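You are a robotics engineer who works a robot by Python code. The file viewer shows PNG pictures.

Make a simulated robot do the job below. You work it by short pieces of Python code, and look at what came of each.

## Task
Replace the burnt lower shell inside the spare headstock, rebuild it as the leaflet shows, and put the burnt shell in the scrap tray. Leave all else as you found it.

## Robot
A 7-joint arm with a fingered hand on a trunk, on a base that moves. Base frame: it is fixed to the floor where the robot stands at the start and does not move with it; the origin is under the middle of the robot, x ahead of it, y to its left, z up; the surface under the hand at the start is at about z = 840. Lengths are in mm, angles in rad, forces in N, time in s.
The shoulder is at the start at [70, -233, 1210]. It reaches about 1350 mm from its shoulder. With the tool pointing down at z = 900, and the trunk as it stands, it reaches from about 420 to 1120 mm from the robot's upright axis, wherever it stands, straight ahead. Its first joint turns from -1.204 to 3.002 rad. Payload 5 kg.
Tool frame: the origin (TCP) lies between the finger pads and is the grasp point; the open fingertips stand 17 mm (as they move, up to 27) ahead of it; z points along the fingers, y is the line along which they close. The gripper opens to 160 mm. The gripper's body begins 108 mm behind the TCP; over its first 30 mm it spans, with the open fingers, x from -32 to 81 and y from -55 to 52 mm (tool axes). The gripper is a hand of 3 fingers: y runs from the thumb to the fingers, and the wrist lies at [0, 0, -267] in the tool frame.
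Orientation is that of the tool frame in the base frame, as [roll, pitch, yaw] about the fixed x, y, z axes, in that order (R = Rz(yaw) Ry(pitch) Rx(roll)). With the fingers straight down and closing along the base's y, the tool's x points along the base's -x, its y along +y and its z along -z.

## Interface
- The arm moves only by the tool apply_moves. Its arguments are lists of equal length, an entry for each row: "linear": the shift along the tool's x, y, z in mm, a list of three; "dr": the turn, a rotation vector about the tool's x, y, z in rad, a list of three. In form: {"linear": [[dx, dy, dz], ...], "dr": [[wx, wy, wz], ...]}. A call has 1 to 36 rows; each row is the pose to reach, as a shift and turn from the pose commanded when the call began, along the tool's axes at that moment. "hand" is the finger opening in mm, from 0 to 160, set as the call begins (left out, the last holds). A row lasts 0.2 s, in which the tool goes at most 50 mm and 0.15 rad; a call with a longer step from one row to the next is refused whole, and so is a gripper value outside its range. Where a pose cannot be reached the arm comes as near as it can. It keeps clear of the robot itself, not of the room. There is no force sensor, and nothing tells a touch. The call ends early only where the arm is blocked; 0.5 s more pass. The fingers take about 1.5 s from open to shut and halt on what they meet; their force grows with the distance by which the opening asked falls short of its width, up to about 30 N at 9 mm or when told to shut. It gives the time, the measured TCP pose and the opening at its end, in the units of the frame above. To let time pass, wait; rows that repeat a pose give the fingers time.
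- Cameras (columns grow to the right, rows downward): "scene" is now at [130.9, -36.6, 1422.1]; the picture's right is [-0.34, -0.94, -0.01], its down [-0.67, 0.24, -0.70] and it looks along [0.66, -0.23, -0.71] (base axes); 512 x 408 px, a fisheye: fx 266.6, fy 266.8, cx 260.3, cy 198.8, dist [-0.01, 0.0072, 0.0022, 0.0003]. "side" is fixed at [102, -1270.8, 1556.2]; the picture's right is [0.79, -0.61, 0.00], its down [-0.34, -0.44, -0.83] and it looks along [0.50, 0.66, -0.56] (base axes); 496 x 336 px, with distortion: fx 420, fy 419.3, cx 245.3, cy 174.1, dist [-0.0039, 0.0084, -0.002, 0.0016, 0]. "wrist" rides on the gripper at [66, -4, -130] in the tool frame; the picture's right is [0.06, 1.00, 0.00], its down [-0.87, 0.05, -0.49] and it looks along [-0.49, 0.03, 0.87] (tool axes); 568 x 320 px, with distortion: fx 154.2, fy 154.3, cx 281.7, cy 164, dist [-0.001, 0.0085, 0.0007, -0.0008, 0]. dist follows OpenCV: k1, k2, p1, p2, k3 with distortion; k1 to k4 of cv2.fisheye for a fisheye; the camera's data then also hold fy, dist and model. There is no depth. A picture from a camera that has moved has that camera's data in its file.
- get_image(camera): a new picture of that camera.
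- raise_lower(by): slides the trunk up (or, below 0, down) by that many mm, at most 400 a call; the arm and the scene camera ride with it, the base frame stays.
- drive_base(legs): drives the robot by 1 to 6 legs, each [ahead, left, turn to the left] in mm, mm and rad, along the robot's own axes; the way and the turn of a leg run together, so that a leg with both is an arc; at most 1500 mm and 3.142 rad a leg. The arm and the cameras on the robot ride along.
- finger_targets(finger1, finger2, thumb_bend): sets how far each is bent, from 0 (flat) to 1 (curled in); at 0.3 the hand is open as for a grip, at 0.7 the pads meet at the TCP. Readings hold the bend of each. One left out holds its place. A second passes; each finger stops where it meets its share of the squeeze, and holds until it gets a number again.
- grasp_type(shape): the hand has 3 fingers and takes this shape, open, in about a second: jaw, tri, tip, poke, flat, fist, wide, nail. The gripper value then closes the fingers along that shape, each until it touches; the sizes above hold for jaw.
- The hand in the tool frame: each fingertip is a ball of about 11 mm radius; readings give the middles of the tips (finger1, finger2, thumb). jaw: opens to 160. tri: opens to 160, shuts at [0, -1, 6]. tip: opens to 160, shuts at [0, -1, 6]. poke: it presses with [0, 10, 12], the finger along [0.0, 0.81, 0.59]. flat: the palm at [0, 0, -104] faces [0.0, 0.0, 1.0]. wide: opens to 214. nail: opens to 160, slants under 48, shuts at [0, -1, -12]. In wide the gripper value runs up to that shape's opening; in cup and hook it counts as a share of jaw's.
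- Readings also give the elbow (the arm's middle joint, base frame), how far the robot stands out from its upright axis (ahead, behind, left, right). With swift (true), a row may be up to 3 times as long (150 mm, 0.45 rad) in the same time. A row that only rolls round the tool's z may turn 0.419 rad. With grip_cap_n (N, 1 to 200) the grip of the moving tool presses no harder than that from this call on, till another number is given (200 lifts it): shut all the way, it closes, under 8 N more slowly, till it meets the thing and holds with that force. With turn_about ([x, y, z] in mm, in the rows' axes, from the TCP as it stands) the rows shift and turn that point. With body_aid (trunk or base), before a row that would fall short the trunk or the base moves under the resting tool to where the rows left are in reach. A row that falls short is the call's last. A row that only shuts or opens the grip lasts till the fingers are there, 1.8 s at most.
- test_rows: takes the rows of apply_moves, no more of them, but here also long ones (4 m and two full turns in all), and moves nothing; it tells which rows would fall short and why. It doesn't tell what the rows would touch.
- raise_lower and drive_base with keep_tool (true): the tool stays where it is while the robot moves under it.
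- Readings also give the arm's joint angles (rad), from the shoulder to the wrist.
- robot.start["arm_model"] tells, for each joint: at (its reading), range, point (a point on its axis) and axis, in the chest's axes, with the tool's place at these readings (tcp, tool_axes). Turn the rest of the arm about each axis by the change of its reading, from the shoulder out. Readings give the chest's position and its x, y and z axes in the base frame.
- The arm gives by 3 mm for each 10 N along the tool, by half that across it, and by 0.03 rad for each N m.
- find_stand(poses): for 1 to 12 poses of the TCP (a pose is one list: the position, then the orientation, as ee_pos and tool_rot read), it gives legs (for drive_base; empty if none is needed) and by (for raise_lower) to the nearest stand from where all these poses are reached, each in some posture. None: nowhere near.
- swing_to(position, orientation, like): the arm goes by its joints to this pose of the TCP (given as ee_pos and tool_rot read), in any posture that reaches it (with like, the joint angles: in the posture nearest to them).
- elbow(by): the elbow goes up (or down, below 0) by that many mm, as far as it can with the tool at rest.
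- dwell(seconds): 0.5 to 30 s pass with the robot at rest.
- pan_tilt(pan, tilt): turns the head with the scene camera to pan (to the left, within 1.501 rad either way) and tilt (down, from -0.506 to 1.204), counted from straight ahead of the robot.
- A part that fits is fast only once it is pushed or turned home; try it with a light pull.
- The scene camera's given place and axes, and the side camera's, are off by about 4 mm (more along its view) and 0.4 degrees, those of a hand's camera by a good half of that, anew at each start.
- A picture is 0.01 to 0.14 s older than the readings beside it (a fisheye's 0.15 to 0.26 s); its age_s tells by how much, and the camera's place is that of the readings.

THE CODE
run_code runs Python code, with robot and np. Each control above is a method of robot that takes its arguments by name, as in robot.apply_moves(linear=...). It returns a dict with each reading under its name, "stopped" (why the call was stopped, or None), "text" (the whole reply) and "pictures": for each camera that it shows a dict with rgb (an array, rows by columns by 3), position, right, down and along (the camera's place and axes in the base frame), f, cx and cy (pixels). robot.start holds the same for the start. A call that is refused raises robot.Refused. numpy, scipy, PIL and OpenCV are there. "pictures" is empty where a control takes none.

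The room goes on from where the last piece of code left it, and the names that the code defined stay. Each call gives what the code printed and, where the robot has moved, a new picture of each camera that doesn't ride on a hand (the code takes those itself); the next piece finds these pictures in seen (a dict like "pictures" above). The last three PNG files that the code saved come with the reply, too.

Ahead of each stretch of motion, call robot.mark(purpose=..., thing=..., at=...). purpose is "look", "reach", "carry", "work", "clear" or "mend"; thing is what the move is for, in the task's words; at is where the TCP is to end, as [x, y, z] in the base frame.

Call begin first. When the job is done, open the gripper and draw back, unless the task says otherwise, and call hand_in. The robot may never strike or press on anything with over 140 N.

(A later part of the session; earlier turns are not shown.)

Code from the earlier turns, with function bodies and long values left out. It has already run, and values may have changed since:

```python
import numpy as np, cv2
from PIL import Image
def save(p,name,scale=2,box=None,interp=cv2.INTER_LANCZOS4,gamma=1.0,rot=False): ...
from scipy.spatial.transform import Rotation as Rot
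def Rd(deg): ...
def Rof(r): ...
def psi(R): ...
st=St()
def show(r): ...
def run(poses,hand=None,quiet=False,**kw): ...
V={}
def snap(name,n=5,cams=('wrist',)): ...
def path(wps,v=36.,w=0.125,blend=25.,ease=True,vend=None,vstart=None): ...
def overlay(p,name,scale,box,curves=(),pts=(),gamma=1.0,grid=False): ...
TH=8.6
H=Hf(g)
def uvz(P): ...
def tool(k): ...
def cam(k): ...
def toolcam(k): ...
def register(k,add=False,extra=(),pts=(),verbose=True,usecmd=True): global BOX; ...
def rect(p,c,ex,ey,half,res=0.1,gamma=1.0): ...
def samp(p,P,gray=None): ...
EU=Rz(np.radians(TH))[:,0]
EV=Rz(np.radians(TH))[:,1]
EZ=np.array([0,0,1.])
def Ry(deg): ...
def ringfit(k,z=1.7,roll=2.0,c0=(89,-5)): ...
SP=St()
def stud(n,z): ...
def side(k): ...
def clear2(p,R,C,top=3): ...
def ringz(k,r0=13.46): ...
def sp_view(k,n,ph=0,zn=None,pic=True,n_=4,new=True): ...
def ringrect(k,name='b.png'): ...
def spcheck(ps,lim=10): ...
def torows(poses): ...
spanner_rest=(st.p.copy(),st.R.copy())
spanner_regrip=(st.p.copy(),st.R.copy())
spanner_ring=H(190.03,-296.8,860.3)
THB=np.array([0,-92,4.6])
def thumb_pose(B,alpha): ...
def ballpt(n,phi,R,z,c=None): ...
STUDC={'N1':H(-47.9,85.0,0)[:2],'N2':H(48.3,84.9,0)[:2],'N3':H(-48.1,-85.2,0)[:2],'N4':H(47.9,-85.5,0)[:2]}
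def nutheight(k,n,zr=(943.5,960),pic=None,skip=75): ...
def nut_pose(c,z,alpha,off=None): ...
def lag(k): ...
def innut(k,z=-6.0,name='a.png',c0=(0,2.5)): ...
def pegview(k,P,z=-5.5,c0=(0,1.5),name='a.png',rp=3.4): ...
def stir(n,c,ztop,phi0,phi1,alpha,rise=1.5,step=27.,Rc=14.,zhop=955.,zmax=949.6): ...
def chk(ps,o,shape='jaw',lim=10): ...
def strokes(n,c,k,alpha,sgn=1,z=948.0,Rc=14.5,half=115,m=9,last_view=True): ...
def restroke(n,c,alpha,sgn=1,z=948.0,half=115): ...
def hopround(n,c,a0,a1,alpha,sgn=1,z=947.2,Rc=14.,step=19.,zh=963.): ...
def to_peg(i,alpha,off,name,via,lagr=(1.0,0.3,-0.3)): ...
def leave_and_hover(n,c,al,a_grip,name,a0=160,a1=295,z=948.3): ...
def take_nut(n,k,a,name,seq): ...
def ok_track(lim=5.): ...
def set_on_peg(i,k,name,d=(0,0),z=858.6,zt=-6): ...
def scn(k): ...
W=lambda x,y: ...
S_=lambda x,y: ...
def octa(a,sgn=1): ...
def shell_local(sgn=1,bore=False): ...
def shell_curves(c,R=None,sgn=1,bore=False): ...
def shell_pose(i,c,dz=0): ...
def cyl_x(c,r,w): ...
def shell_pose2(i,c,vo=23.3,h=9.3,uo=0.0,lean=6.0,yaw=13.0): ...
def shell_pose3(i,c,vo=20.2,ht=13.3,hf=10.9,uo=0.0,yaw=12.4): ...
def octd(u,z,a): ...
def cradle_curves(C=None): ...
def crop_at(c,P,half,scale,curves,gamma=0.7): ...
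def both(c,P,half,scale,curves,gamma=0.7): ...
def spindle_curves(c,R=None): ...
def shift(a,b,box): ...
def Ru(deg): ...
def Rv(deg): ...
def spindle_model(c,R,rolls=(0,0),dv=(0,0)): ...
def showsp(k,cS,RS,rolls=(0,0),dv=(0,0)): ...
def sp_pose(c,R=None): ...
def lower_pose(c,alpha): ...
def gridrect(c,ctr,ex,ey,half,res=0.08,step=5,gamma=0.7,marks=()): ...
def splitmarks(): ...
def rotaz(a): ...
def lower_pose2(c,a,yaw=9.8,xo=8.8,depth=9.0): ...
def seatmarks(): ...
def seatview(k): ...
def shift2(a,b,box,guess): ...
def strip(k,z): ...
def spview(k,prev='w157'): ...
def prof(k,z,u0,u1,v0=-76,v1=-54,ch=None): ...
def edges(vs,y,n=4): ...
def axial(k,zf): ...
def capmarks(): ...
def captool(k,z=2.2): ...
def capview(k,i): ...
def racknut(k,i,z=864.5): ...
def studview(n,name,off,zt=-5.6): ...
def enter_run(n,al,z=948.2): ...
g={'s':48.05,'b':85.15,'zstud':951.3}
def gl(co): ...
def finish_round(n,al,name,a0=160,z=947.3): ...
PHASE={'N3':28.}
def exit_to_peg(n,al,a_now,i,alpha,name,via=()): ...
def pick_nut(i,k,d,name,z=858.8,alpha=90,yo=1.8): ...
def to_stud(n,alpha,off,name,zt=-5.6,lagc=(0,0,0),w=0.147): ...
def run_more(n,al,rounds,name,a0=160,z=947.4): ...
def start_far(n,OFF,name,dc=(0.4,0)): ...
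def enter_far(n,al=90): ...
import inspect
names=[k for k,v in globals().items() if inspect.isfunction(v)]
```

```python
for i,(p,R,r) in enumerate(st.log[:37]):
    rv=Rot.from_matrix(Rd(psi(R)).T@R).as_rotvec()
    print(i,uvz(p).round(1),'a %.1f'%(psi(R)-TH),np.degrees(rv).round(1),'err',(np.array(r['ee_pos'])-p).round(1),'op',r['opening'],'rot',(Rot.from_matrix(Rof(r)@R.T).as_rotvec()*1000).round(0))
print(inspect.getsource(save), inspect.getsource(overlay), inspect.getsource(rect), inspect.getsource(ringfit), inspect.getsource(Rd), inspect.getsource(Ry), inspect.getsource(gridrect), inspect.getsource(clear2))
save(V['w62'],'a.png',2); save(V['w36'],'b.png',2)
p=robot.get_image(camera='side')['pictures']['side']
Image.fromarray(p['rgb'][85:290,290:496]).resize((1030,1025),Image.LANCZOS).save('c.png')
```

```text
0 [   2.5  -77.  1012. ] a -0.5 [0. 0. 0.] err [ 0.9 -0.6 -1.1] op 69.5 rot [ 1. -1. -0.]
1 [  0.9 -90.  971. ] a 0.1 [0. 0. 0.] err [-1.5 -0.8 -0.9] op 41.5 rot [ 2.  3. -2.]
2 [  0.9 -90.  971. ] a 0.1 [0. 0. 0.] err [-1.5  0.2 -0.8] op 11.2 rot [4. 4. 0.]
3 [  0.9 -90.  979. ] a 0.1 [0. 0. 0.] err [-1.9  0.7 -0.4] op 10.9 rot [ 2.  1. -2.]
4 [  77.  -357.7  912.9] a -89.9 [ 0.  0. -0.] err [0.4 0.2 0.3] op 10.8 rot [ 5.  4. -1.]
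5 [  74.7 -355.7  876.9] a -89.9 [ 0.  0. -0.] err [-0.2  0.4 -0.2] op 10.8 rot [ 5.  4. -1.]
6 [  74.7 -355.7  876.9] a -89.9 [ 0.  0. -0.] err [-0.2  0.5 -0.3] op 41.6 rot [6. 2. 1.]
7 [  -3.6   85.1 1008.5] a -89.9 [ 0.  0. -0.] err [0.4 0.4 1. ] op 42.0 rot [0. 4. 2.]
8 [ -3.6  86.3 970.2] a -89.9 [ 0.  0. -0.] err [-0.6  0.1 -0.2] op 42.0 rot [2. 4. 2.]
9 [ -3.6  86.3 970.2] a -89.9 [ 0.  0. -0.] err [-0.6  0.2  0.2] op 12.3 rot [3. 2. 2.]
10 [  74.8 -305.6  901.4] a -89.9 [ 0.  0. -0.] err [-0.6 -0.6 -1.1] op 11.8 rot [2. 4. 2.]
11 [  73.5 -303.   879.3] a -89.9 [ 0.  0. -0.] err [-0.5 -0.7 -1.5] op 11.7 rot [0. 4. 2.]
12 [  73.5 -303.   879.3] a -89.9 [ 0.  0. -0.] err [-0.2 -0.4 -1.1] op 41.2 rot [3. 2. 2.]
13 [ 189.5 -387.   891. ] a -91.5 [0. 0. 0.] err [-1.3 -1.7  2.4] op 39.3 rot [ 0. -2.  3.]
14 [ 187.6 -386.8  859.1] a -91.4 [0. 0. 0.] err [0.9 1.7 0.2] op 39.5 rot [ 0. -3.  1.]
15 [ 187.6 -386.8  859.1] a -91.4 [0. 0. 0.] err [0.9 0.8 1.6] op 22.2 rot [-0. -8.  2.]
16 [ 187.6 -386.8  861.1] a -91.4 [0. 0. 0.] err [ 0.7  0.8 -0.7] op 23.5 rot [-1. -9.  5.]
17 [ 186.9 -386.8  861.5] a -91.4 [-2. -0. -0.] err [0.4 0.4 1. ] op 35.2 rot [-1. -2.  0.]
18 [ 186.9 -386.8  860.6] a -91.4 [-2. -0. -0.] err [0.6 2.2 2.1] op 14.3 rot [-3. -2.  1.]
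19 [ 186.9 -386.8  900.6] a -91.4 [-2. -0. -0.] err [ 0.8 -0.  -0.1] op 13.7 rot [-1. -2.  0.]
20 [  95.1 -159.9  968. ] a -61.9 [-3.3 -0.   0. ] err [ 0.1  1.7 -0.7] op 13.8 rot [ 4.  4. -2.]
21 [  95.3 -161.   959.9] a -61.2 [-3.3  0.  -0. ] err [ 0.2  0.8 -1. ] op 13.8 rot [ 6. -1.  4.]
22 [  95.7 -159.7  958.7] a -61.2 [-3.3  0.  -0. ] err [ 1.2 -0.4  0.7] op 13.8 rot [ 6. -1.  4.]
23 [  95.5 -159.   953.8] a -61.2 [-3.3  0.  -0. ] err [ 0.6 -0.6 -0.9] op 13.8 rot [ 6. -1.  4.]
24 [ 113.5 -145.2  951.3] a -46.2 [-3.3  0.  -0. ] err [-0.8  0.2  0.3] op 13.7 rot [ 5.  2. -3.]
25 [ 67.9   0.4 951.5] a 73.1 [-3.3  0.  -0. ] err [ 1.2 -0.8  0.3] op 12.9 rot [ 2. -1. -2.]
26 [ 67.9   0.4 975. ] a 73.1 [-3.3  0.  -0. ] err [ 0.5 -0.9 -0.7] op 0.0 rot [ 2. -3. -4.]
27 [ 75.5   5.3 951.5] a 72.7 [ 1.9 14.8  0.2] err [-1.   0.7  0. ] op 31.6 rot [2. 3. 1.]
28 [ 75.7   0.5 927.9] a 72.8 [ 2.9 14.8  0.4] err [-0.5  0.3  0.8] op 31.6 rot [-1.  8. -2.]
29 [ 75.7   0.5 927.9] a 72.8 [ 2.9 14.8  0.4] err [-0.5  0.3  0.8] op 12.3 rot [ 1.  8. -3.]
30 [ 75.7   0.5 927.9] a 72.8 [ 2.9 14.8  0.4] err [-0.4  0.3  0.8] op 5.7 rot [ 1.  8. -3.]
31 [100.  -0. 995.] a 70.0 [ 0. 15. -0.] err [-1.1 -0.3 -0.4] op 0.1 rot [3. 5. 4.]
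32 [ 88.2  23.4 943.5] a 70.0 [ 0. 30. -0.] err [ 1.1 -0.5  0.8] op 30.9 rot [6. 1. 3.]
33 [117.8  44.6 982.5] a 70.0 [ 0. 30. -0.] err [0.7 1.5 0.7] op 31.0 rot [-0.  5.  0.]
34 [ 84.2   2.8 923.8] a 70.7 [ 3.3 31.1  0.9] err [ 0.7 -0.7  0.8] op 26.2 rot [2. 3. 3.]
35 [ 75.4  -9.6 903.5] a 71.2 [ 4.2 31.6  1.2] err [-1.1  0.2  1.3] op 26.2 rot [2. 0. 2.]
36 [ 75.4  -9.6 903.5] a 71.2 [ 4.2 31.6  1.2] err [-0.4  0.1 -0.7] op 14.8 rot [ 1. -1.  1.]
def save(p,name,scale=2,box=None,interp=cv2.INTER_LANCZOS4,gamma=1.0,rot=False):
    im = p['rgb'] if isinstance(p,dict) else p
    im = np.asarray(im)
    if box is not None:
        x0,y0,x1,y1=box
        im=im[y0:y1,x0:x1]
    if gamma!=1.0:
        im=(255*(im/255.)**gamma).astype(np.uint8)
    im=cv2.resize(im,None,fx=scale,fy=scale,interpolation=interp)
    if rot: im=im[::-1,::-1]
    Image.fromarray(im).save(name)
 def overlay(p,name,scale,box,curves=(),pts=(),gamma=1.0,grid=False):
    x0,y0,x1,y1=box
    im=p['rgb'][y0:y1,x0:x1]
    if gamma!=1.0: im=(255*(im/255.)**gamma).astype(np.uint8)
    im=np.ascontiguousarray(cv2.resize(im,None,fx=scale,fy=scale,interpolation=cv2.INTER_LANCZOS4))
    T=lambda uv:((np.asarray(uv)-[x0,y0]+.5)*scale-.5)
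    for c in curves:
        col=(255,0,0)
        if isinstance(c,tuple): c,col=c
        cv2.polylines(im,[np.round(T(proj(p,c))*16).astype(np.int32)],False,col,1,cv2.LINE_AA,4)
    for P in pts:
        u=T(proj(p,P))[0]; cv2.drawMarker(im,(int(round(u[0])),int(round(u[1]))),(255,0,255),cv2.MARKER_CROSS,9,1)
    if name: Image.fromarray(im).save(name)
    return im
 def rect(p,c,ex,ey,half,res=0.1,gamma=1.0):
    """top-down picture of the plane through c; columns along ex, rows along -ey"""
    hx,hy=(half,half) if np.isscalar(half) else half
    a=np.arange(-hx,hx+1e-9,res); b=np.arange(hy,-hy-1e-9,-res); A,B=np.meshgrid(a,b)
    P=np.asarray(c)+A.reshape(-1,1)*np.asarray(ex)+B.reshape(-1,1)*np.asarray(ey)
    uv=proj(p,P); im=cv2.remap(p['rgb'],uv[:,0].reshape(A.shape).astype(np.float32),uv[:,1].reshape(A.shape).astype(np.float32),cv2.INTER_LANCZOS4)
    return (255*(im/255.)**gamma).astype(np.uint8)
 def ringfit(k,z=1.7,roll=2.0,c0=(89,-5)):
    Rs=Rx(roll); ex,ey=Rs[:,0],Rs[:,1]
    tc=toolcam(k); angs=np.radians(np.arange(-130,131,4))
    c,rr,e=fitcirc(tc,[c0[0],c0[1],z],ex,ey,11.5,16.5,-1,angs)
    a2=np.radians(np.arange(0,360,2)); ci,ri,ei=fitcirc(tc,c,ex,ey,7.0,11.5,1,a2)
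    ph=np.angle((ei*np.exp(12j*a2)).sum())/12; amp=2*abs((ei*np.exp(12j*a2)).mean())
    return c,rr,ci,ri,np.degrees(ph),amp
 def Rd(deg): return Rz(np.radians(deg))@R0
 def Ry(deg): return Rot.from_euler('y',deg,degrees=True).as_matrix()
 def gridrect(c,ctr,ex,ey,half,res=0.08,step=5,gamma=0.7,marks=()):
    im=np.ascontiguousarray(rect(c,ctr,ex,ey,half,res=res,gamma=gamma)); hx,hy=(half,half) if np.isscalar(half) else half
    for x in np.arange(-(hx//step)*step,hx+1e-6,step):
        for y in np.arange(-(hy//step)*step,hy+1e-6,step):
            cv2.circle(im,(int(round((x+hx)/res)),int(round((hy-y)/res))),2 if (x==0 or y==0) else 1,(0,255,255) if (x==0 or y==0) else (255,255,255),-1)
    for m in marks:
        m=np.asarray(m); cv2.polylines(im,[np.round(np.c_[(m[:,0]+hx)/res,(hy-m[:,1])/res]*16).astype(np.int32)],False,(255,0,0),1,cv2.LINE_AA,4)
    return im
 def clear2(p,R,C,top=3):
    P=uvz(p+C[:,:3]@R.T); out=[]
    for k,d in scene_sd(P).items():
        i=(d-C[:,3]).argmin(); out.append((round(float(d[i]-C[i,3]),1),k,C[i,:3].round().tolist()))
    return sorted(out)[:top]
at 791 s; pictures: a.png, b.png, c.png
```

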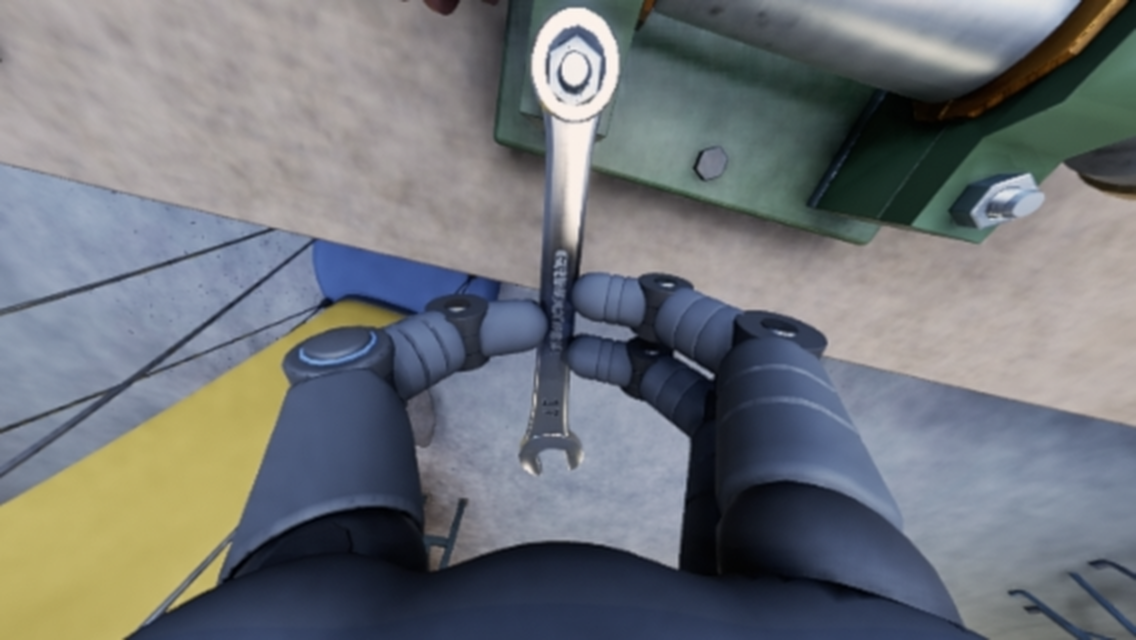

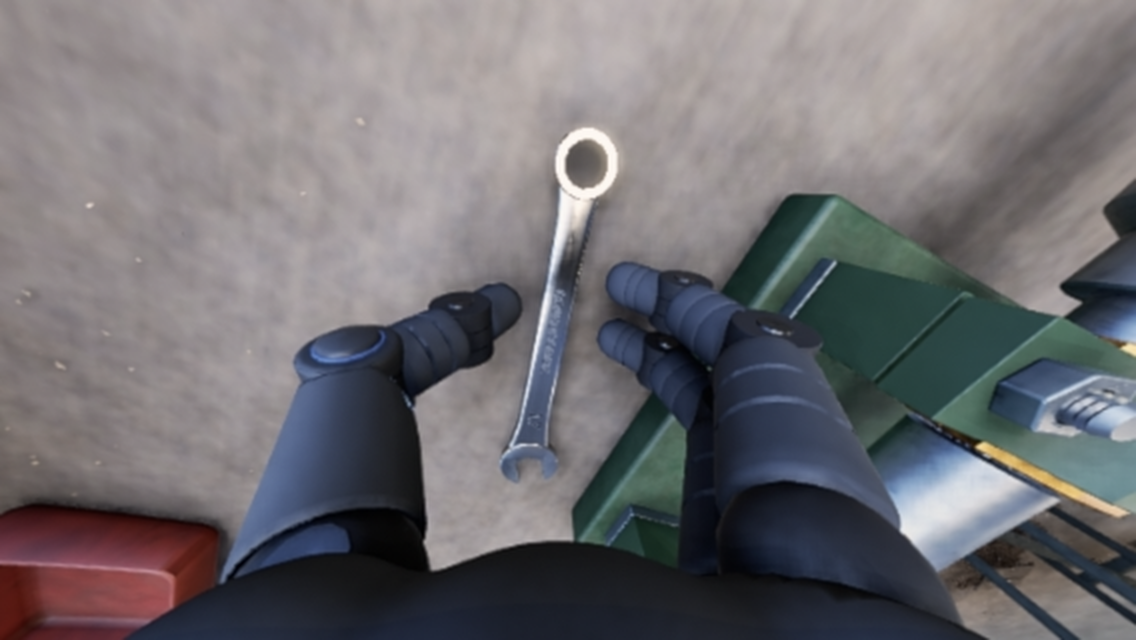

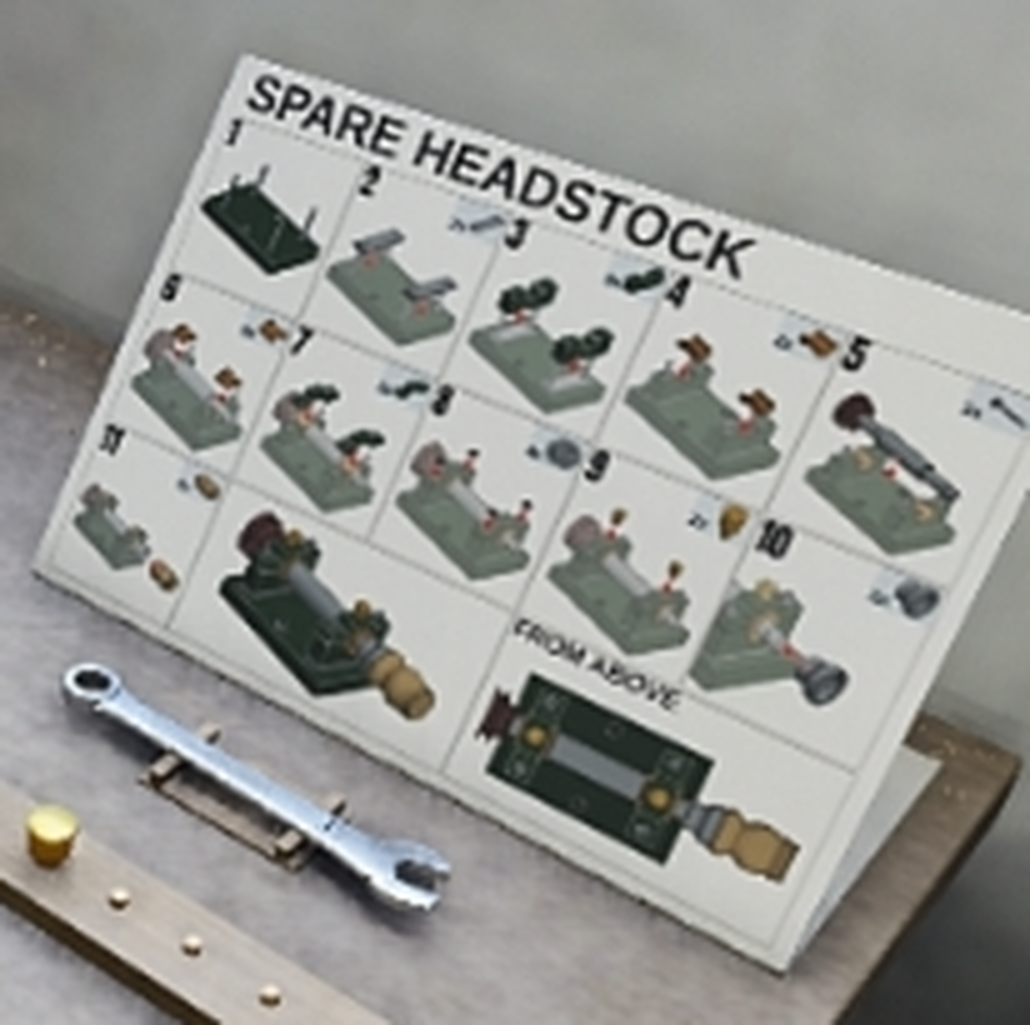

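```python
for k in V:
    if 'cmd' in V[k] and '_' not in k:
        P=uvz(V[k]['cmd'][0])
        if P[0]>150 and P[1]<-300: print(k,P.round(1),round(psi(V[k]['cmd'][1])-TH,1),V[k]['tips'].round(0).tolist())
```

```text
w13 [ 189.5 -387.   891. ] -91.5 [[15.0, 30.0, 6.0], [-15.0, 31.0, 6.0], [-0.0, -32.0, 5.0]]
w14 [ 187.6 -386.8  859.1] -91.4 [[15.0, 30.0, 6.0], [-15.0, 30.0, 7.0], [-0.0, -32.0, 5.0]]
w15 [ 187.6 -386.8  859.1] -91.4 [[15.0, 26.0, 7.0], [-15.0, 26.0, 7.0], [-0.0, -23.0, 6.0]]
w16 [ 187.6 -386.8  861.1] -91.4 [[15.0, 26.0, 7.0], [-15.0, 26.0, 7.0], [-0.0, -22.0, 4.0]]
w17 [ 186.9 -386.8  861.5] -91.4 [[14.0, 26.0, 6.0], [-14.0, 27.0, 6.0], [-0.0, -29.0, 5.0]]
w18 [ 186.9 -386.8  860.6] -91.4 [[15.0, 13.0, 6.0], [-15.0, 15.0, 5.0], [-0.0, -22.0, 5.0]]
w19 [ 186.9 -386.8  900.6] -91.4 [[15.0, 12.0, 6.0], [-15.0, 13.0, 6.0], [0.0, -21.0, 4.0]]
w69 [ 189.3 -386.9  859. ] -91.4 [[15.0, 12.0, -10.0], [-14.0, 13.0, -11.0], [0.0, -18.0, -12.0]]
w70 [ 187.  -385.4  851.7] -91.4 [[15.0, 12.0, -10.0], [-14.0, 13.0, -11.0], [0.0, -18.0, -12.0]]
w71 [ 187.  -385.4  852.2] -91.4 [[15.0, 31.0, -12.0], [-15.0, 29.0, -12.0], [-1.0, -31.0, -12.0]]
at 791 s; pictures: none, as the robot has not moved
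```

```python
save(V['w13'],'a.png',4,box=(180,0,390,260)); save(V['w70'],'b.png',4,box=(180,0,390,260)); save(V['w71'],'c.png',4,box=(180,0,390,260))
for k in ('w70','w71'):
    print(k,ringz(k), uvz(tool(k)[0]))
for k in ('w40','w41','w42','w43','w44','w45'):
    try: print(k,uvz(V[k]['cmd'][0]).round(1),ringz(k).round(2),V[k]['tips'].round(1).tolist())
    except Exception as e: print(k,e)
```

```text
w70 [89.75 -1.42 -7.05] [ 189.2  -386.59  852.25]
w71 [89.06 -0.91 -8.68] [ 188.97 -385.73  850.7 ]
w40 [148.   -6.9 839.8] [ 89.93  -1.63 -11.36] [[15.2, 14.0, -12.5], [-15.0, 13.3, -11.3], [-0.5, -19.1, -13.8]]
w41 [148.   -6.9 849.8] [90.   -1.57 -9.77] [[15.2, 14.0, -12.5], [-15.0, 13.3, -11.3], [0.0, -18.9, -12.4]]
w42 [148.   -6.9 852.8] [90.07 -1.73 -8.14] [[14.6, 13.9, -10.8], [-15.0, 13.3, -11.3], [0.0, -18.9, -12.4]]
w43 [148.   -6.9 856.8] [90.   -1.57 -8.98] [[14.6, 13.9, -10.8], [-14.9, 14.0, -10.9], [-0.5, -19.2, -12.4]]
w44 [126.6  41.5 956.9] [89.99 -1.4  -8.92] [[14.6, 13.9, -10.8], [-14.9, 14.0, -10.9], [0.2, -18.0, -12.5]]
w45 [127.4  40.5 947.8] [89.93 -1.42 -9.04] [[14.6, 13.9, -10.8], [-14.9, 14.0, -10.9], [0.2, -18.0, -12.5]]
at 791 s; pictures: a.png, b.png, c.png
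```

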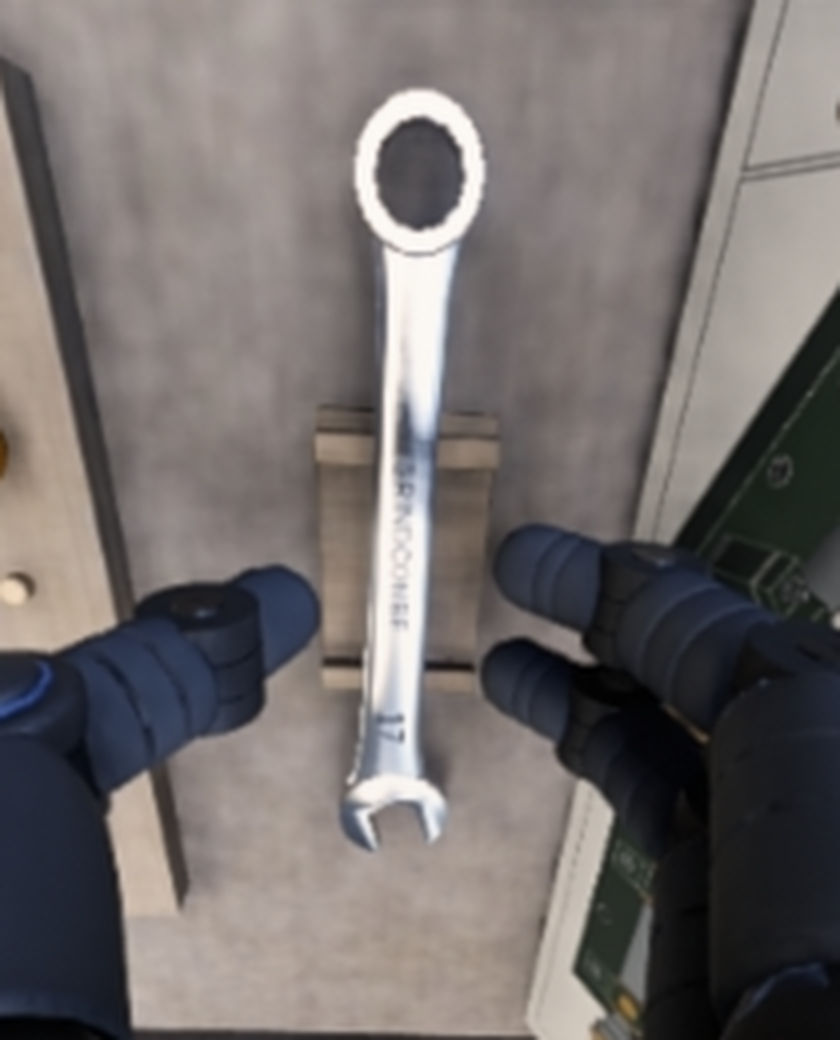

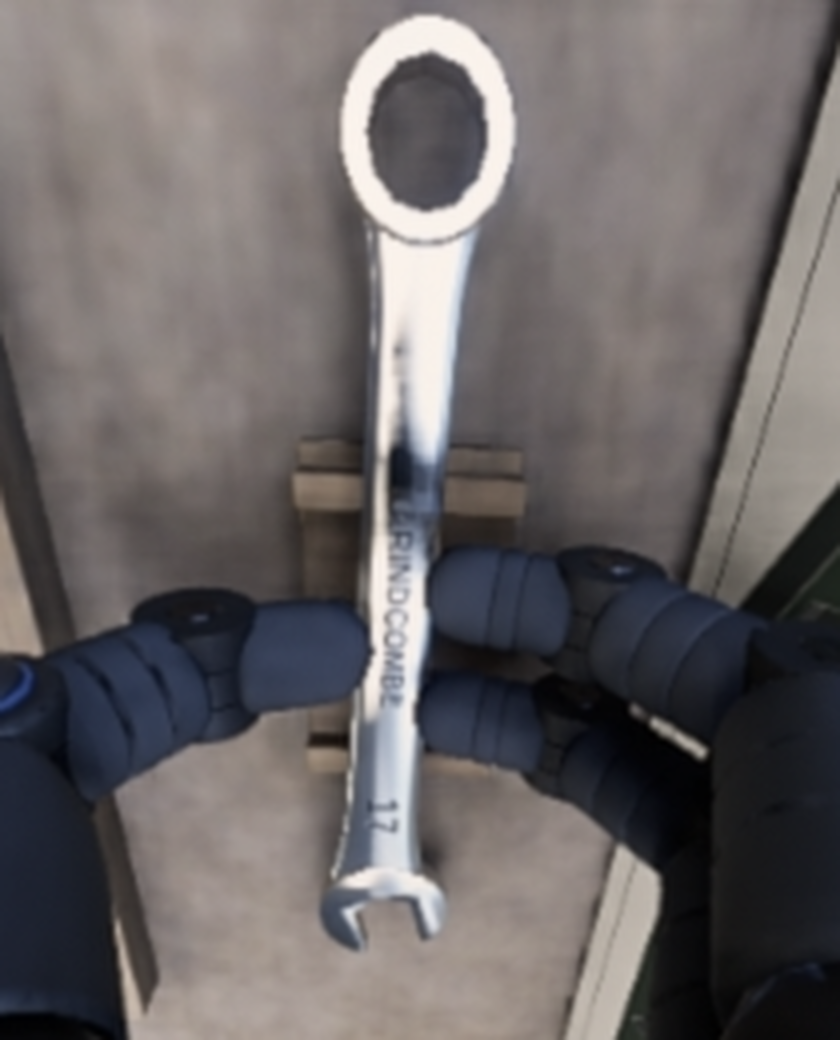

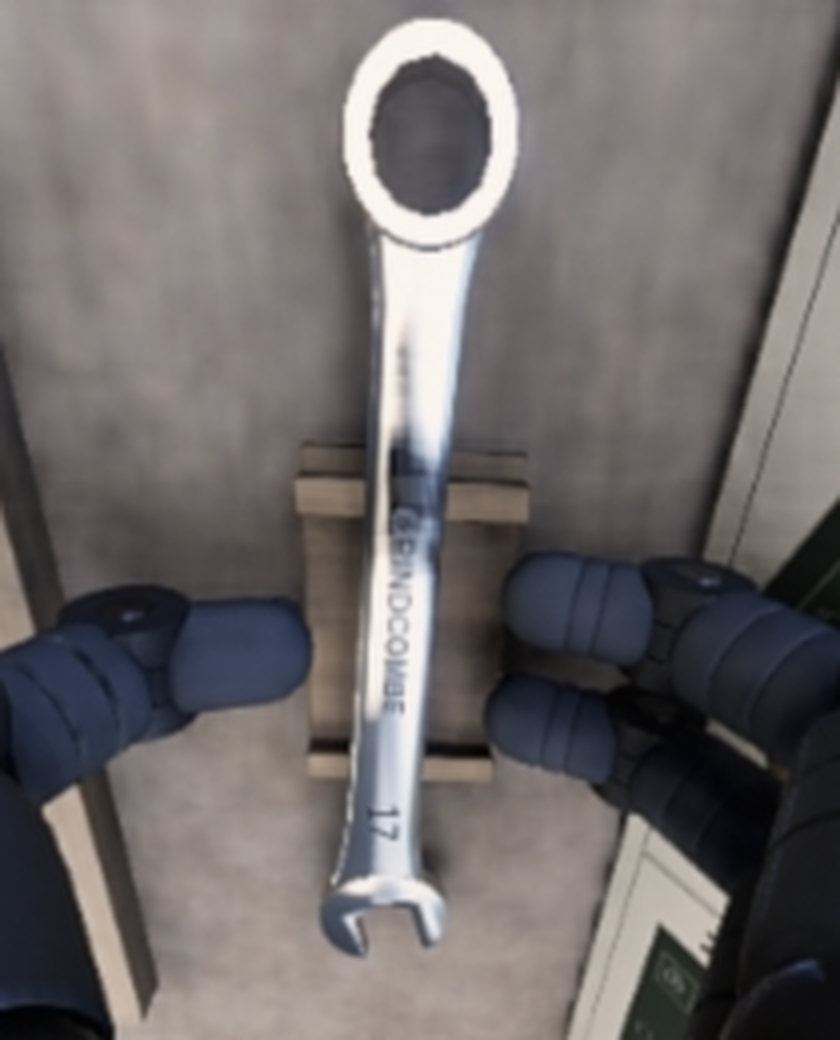

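```python
def spn_pose(c,a):
    R=Rd(TH+a)@SP.R.T; return np.asarray(c,float)-R@(SP.top+SP.h*SP.R[:,2]),R
sp_pose_spindle=sp_pose; sp_pose=spn_pose
n='N2'; c=STUDC[n]
e=[thumb_pose(ballpt(n,180-183,R,zz,c),90) for R,zz in ((20,950.5),(24,960),(24,975))]
pg=H(188.3,-385.6,849.0); Rg=Rd(TH-91.4)
robot.mark(purpose="reach",thing="spanner",at=list(map(float,pg)))
r=run(e,quiet=True)
p0=st.p.copy()
ps=path([(p0+EZ*22-EV*14+EU*5,TH+84),(H(130,-230,1010),TH-45),(pg+EZ*85+EV*8-EU*4,Rg),(pg+EZ*20,Rg)],v=42,w=0.2,blend=35,vstart=[0.7],vend=[0.65,0.35,0.16,0.06])
chk(ps[:4],160,'jaw',15); chk(ps[3:],30,'nail',15); print(len(ps))
lin,dr=torows(ps); print(robot.test_rows(linear=lin,dr=dr)['text'][:300])
r=run(ps,hand=30,grip_cap_n=10,swift=True)
snap('w238',6,cams=('wrist','side')); register('w238')
save(V['w238'],'a.png',4,box=(180,0,390,260))
pt,Rt=tool('w238'); tc_=toolcam('w238')
zt=(Rt.T@(spanner_ring-pt)); print('expected ring in tool',zt)
print(ringfit('w238',z=zt[2],roll=0,c0=zt[:2]))
```

```text
21
every row is in reach
fingertips at the last pose, as now bent (base frame): [[822.0, -783.0, 862.0], [827.0, -812.0, 863.0], [645.0, -820.0, 864.0]]
t 797.2 stop None pos [ 733.5 -810.6  868.9] psi -82.71 err [-1.76 -1.79 -0.1 ] rot mrad [-0.9 -0.7  3.6] open 31.0 tips [[15.1, 25.8, -11.5], [-14.6, 26.1, -12.3], [0.2, -27.9, -13.3]] q [ 1.34  0.88 -1.81  0.76 -1.16  0.19  1.39]
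w238 matches 233 corr [ 0.86  0.44 -0.63  1.11  0.2  -0.03] res px 0.35 actual-cmd [ 0.32 -1.   -0.95] [ 0.4 -0.7  3. ]
expected ring in tool [89.85 -0.37  7.77]
(array([89.82, -0.22,  7.77]), np.float64(13.517178916602361), array([89.81, -0.19,  7.77]), np.float64(9.453355343857321), np.float64(0.25251326212698544), np.float64(0.09696579799374994))
at 797 s; pictures: scene, side, a.png
```

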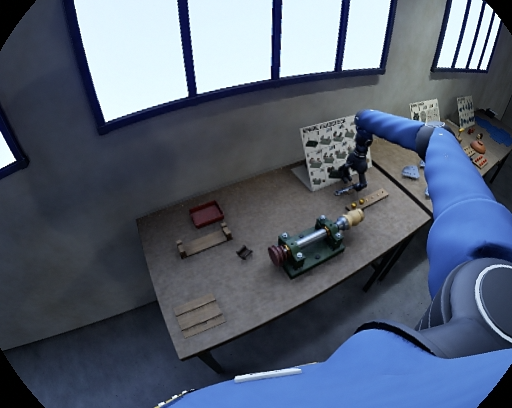

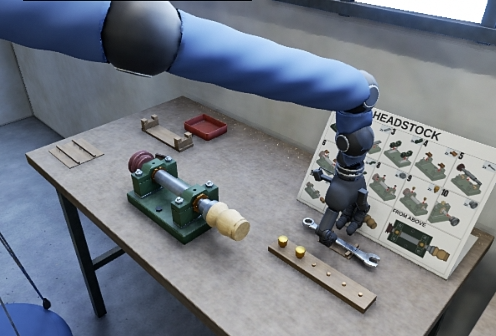

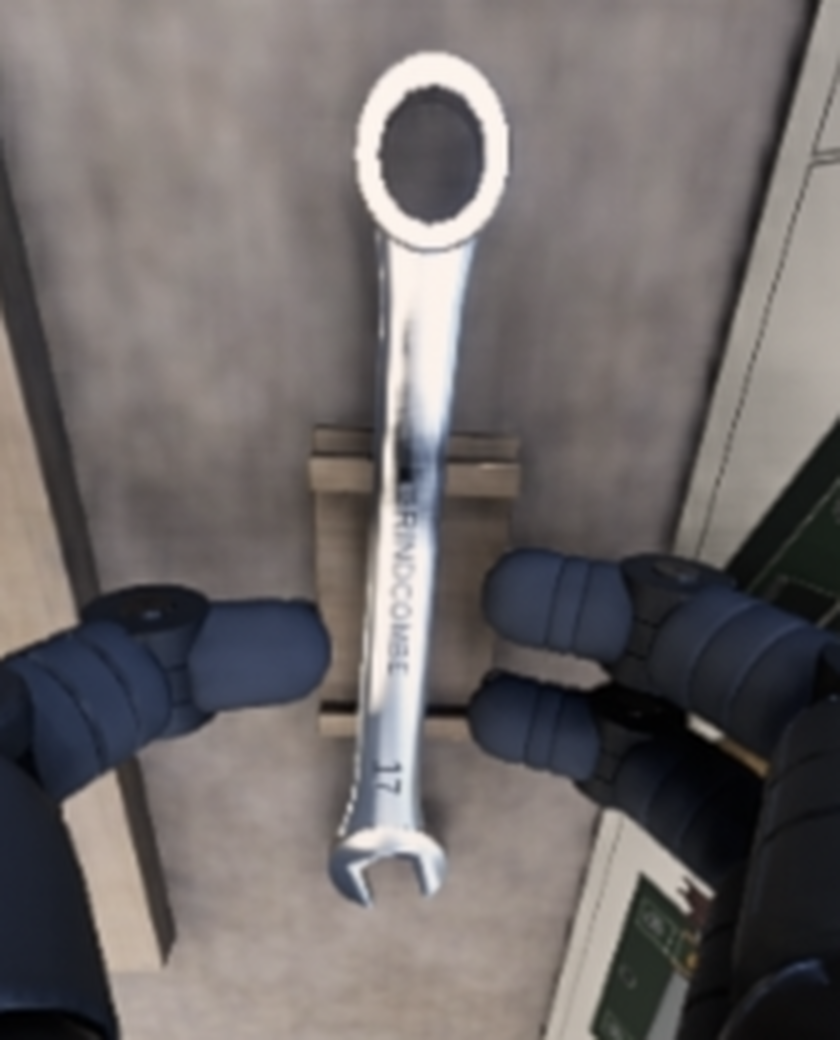

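```python
p=st.p+st.R@np.array([0,0.9,0]); R=st.R
r=run([(p-EZ*d,R) for d in (4,10,15,18,19.3)])
snap('w239',6); register('w239'); print(ringz('w239'))
save(V['w239'],'a.png',4,box=(180,0,390,260))
```

```text
t 798.5 stop None pos [ 735.1 -808.7  851. ] psi -82.71 err [-1.05  0.    1.3 ] rot mrad [-0.9 -0.7  3.6] open 31.0 tips [[15.1, 25.8, -11.5], [-14.6, 26.1, -12.3], [0.2, -27.9, -13.3]] q [ 1.32  0.86 -1.81  0.72 -1.14  0.2   1.38]
w239 matches 194 corr [-0.14  0.38 -0.03  1.64  0.1   0.5 ] res px 0.34 actual-cmd [-0.41 -0.31  0.53] [ 0.9 -0.9  4. ]
[ 89.2   -0.36 -10.33]
at 799 s; pictures: scene, side, a.png
```

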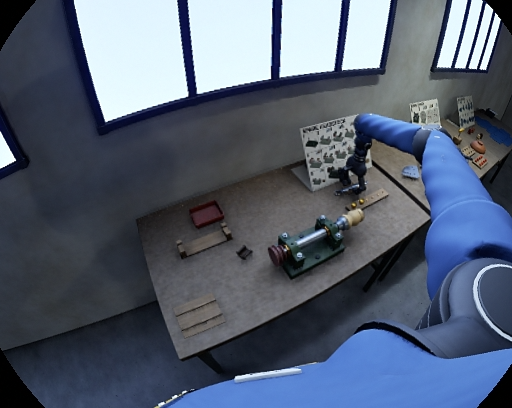

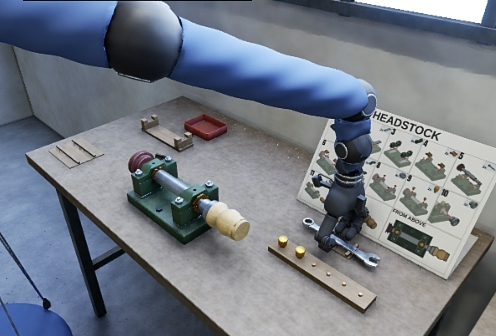

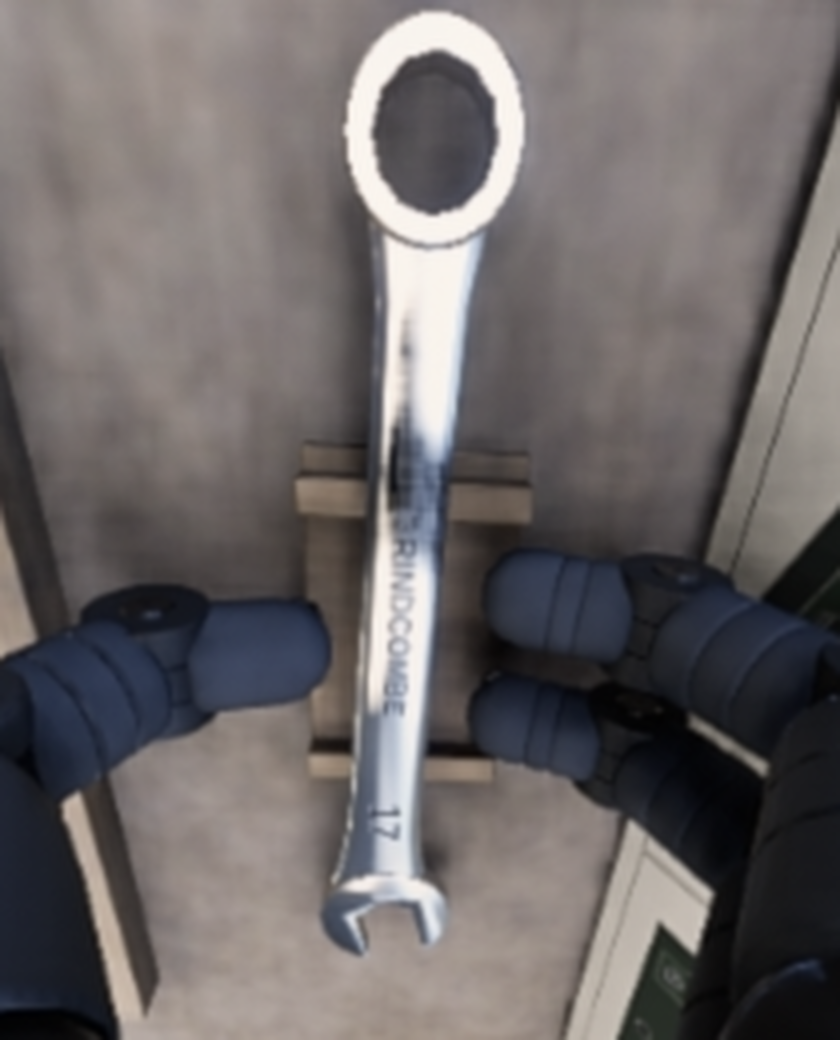

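```python
p=st.p+st.R@np.array([-0.3,0.7,0.8]); R=st.R
r=run([(p,R)]*6,hand=0,grip_cap_n=5)
snap('w240',6); register('w240'); print(ringz('w240'))
save(V['w240'],'a.png',4,box=(180,0,390,260))
```

```text
t 800.0 stop None pos [ 735.9 -808.2  849.7] psi -82.71 err [-0.98  0.71  0.8 ] rot mrad [-0.9 -0.7  3.6] open 10.9 tips [[14.7, 15.4, -11.2], [-14.5, 15.1, -12.3], [0.1, -20.4, -13.1]] q [ 1.31  0.85 -1.81  0.72 -1.14  0.2   1.37]
w240 matches 185 corr [-0.13 -0.01 -0.35  0.78  0.02  1.04] res px 0.28 actual-cmd [-0.49  0.34 -0.23] [ 0.7 -0.9  4.1]
[ 88.77  -0.49 -12.09]
at 800 s; pictures: scene, side, a.png
```

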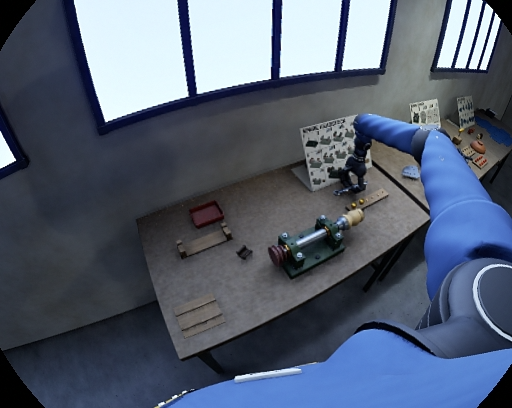

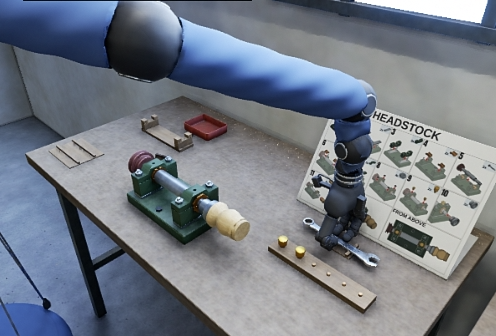

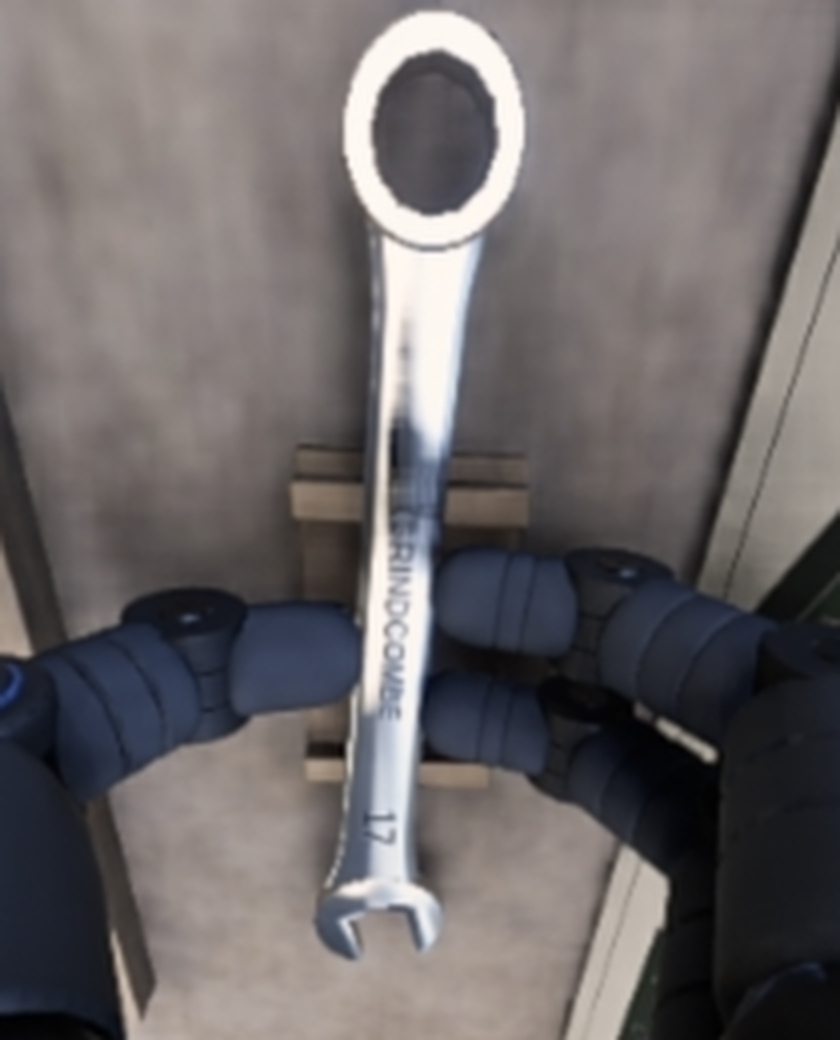

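```python
spanner_grip2=(st.p.copy(),st.R.copy())
robot.mark(purpose="carry",thing="spanner",at=list(map(float,spn_pose(stud('N4',953),12)[0])))
p=st.p.copy(); R=st.R
r=run([(p+EZ*d,R) for d in (1.5,4,7,10)])
snap('w241',5); print(ringz('w241'))
r=run([(p+EZ*d,R) for d in (11,12.5,14)],grip_cap_n=15)
snap('w242',5); print(ringz('w242'))
save(V['w242'],'a.png',4,box=(180,0,390,260))
```

```text
t 801.4 stop None pos [ 737.7 -809.5  859.2] psi -82.71 err [ 0.82 -0.59  0.3 ] rot mrad [-0.9 -0.7  3.6] open 9.8 tips [[14.5, 14.0, -12.3], [-15.3, 13.8, -12.3], [0.0, -18.8, -13.4]] q [ 1.33  0.86 -1.81  0.73 -1.16  0.19  1.38]
[ 88.91  -1.53 -10.  ]
t 802.3 stop None pos [ 734.4 -809.7  862.9] psi -82.71 err [-2.48 -0.79 -0.  ] rot mrad [-0.9 -0.7  3.6] open 7.3 tips [[15.1, 14.0, -11.0], [-15.0, 14.7, -11.6], [-0.5, -17.3, -13.3]] q [ 1.33  0.87 -1.81  0.74 -1.16  0.19  1.38]
[88.88 -1.51 -9.05]
at 802 s; pictures: scene, side, a.png
```

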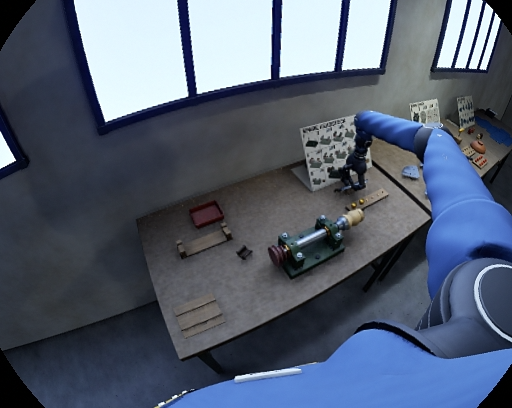

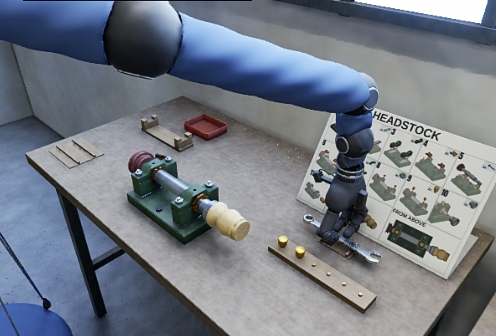

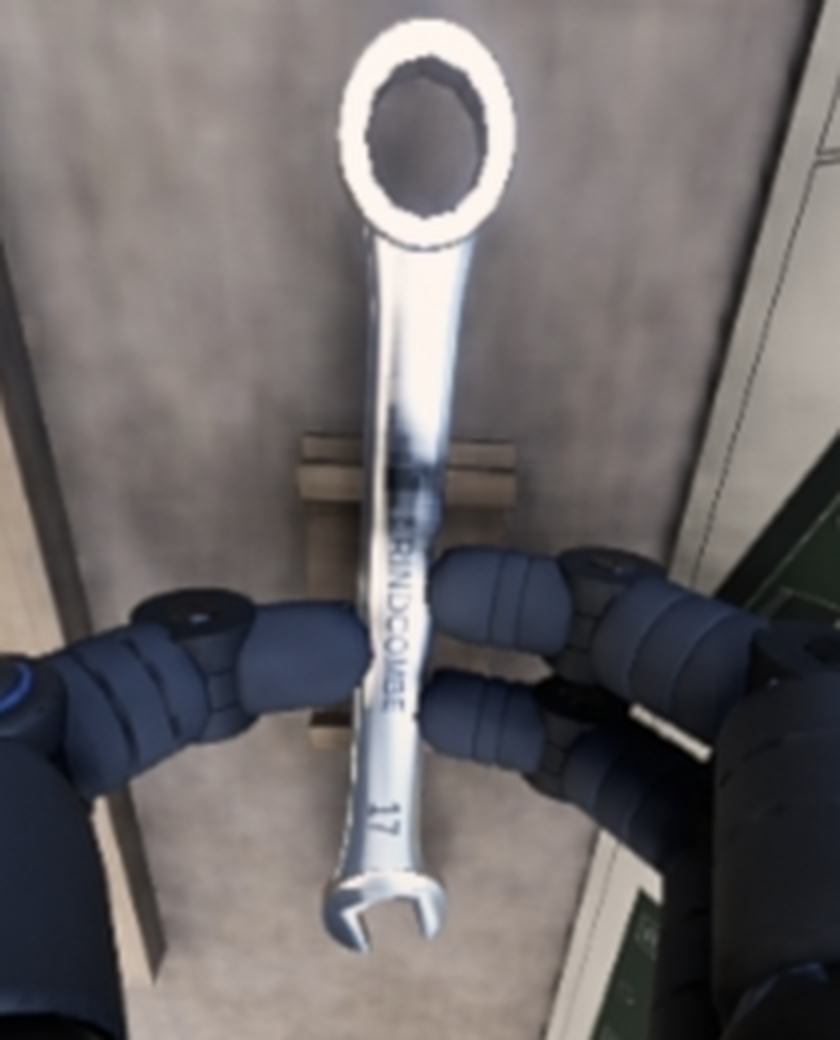

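```python
SP.top=np.array([88.9,-1.4,-9.0])
def finephase(k,n,z=945.0,skip=75):
    p=cam(k); gray=cv2.GaussianBlur(p['rgb'].astype(np.float32).mean(2),(0,0),0.3); c=STUDC[n]
    pt,Rt=tool(k); B=pt+Rt@THB; db=np.arctan2(B[1]-c[1],B[0]-c[0]); near=np.linalg.norm(B[:2]-c)<30
    def sc(x):
        ph,dx,dy=x
        a=np.radians(TH+ph+30+60*np.arange(6))[:,None]; l=np.linspace(-3.8,3.8,9)[None,:]
        nx,ny=np.cos(a),np.sin(a); X=8.5*nx-l*ny; Y=8.5*ny+l*nx
        w=np.ones(X.shape) if not near else (np.abs((np.arctan2(Y,X)-db+np.pi)%(2*np.pi)-np.pi)>np.radians(skip))*1.0
        S=lambda d: samp(p,np.c_[(c[0]+dx+X+d*nx).ravel(),(c[1]+dy+Y+d*ny).ravel(),np.full(X.size,z)],gray).reshape(X.shape)
        return ((S(-0.7)-S(0.7))*w).sum()/w.sum()
    b=max((sc((ph,dx,dy)),ph,dx,dy) for ph in np.arange(PHASE[n]-10,PHASE[n]+10.1,1.) for dx in np.arange(-0.9,1,0.3) for dy in np.arange(-0.9,1,0.3))
    return np.round(b,1)
for k,n in (('w228','N4'),('w228b','N4'),('w237','N2'),('w237b','N2'),('w220','N1'),('w220b','N1'),('w210','N3'),('w211','N3')): print(k,n,finephase(k,n))
p0=st.p.copy()
wp=[(p0+EZ*50,st.R),spn_pose(H(150,-230,985),-80),spn_pose(H(62,-95,985),0),spn_pose(np.r_[STUDC['N4'],954],12)]
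ps=path(wp,v=36,w=0.14,blend=30,vstart=[0.15,0.35,0.7],vend=[0.65,0.35,0.16,0.06])
spcheck(ps,10); print(len(ps))
for p,R in ps[::2]: print(uvz(p).round(),uvz(p+R@np.array([-115,0,0])).round(),round(psi(R)-TH))
```

```text
w228 N4 [89.3 10.  -0.  -0. ]
w228b N4 [95.  11.   0.3 -0.3]
w237 N2 [79.  15.   0.3 -0. ]
w237b N2 [83.4 15.   0.3 -0.3]
w220 N1 [56.1 34.   0.9  0.3]
w220b N1 [61.1 31.   0.9  0.6]
w210 N3 [59.  28.   0.6 -0. ]
w211 N3 [63.9 28.   0.3 -0.3]
21
[ 190. -386.  868.] [ 187. -501.  868.] -91
[ 189. -384.  904.] [ 187. -499.  904.] -91
[ 176. -345.  957.] [ 187. -459.  956.] -85
[ 166. -299.  985.] [ 198. -409.  984.] -74
[ 162. -257.  986.] [ 223. -354.  985.] -58
[ 159. -214.  986.] [ 243. -292.  985.] -43
[ 156. -171.  986.] [ 258. -225.  985.] -28
[ 153. -129.  986.] [ 266. -154.  985.] -13
[147. -88. 978.] [262. -82. 977.] 3
[137. -70. 959.] [250. -49. 958.] 10
[134. -66. 955.] [247. -42. 954.] 12
at 802 s; pictures: none, as the robot has not moved
```

```python
PHASE.update(N4=11,N2=15,N1=30,N3=28)
wp[-1]=spn_pose(np.r_[STUDC['N4'],954],11)
ps=path(wp,v=36,w=0.14,blend=30,vstart=[0.15,0.35,0.7],vend=[0.65,0.35,0.16,0.06])
r=run(ps,grip_cap_n=28)
c,rb=sp_view('w243','N4'); ringrect('w243'); print(uvz(np.r_[STUDC['N4'],0]))
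```

```text
t 807.4 stop None pos [ 633.5 -501.6  954.9] psi 19.28 err [-1.87  0.17 -0.01] rot mrad [ 0.9  5.4 -3.4] open 6.1 tips [[14.6, 12.2, -11.1], [-16.0, 12.4, -10.4], [-0.5, -17.3, -13.3]] q [ 1.55  0.98 -1.92  1.68 -1.23 -0.05  0.36]
w243 ring in tool [88.76 -1.87 -8.27] ring bottom [ 46.77 -85.42 953.83] stud [ 48.12 -85.32 951.3 ] r 4.01 d [1.35 0.1 ] alpha 10.8 cmd 11.0 lag [-1.35  0.06  0.06]
[ 47.9 -85.5   0. ]
at 807 s; pictures: scene, side, a.png, b.png
```

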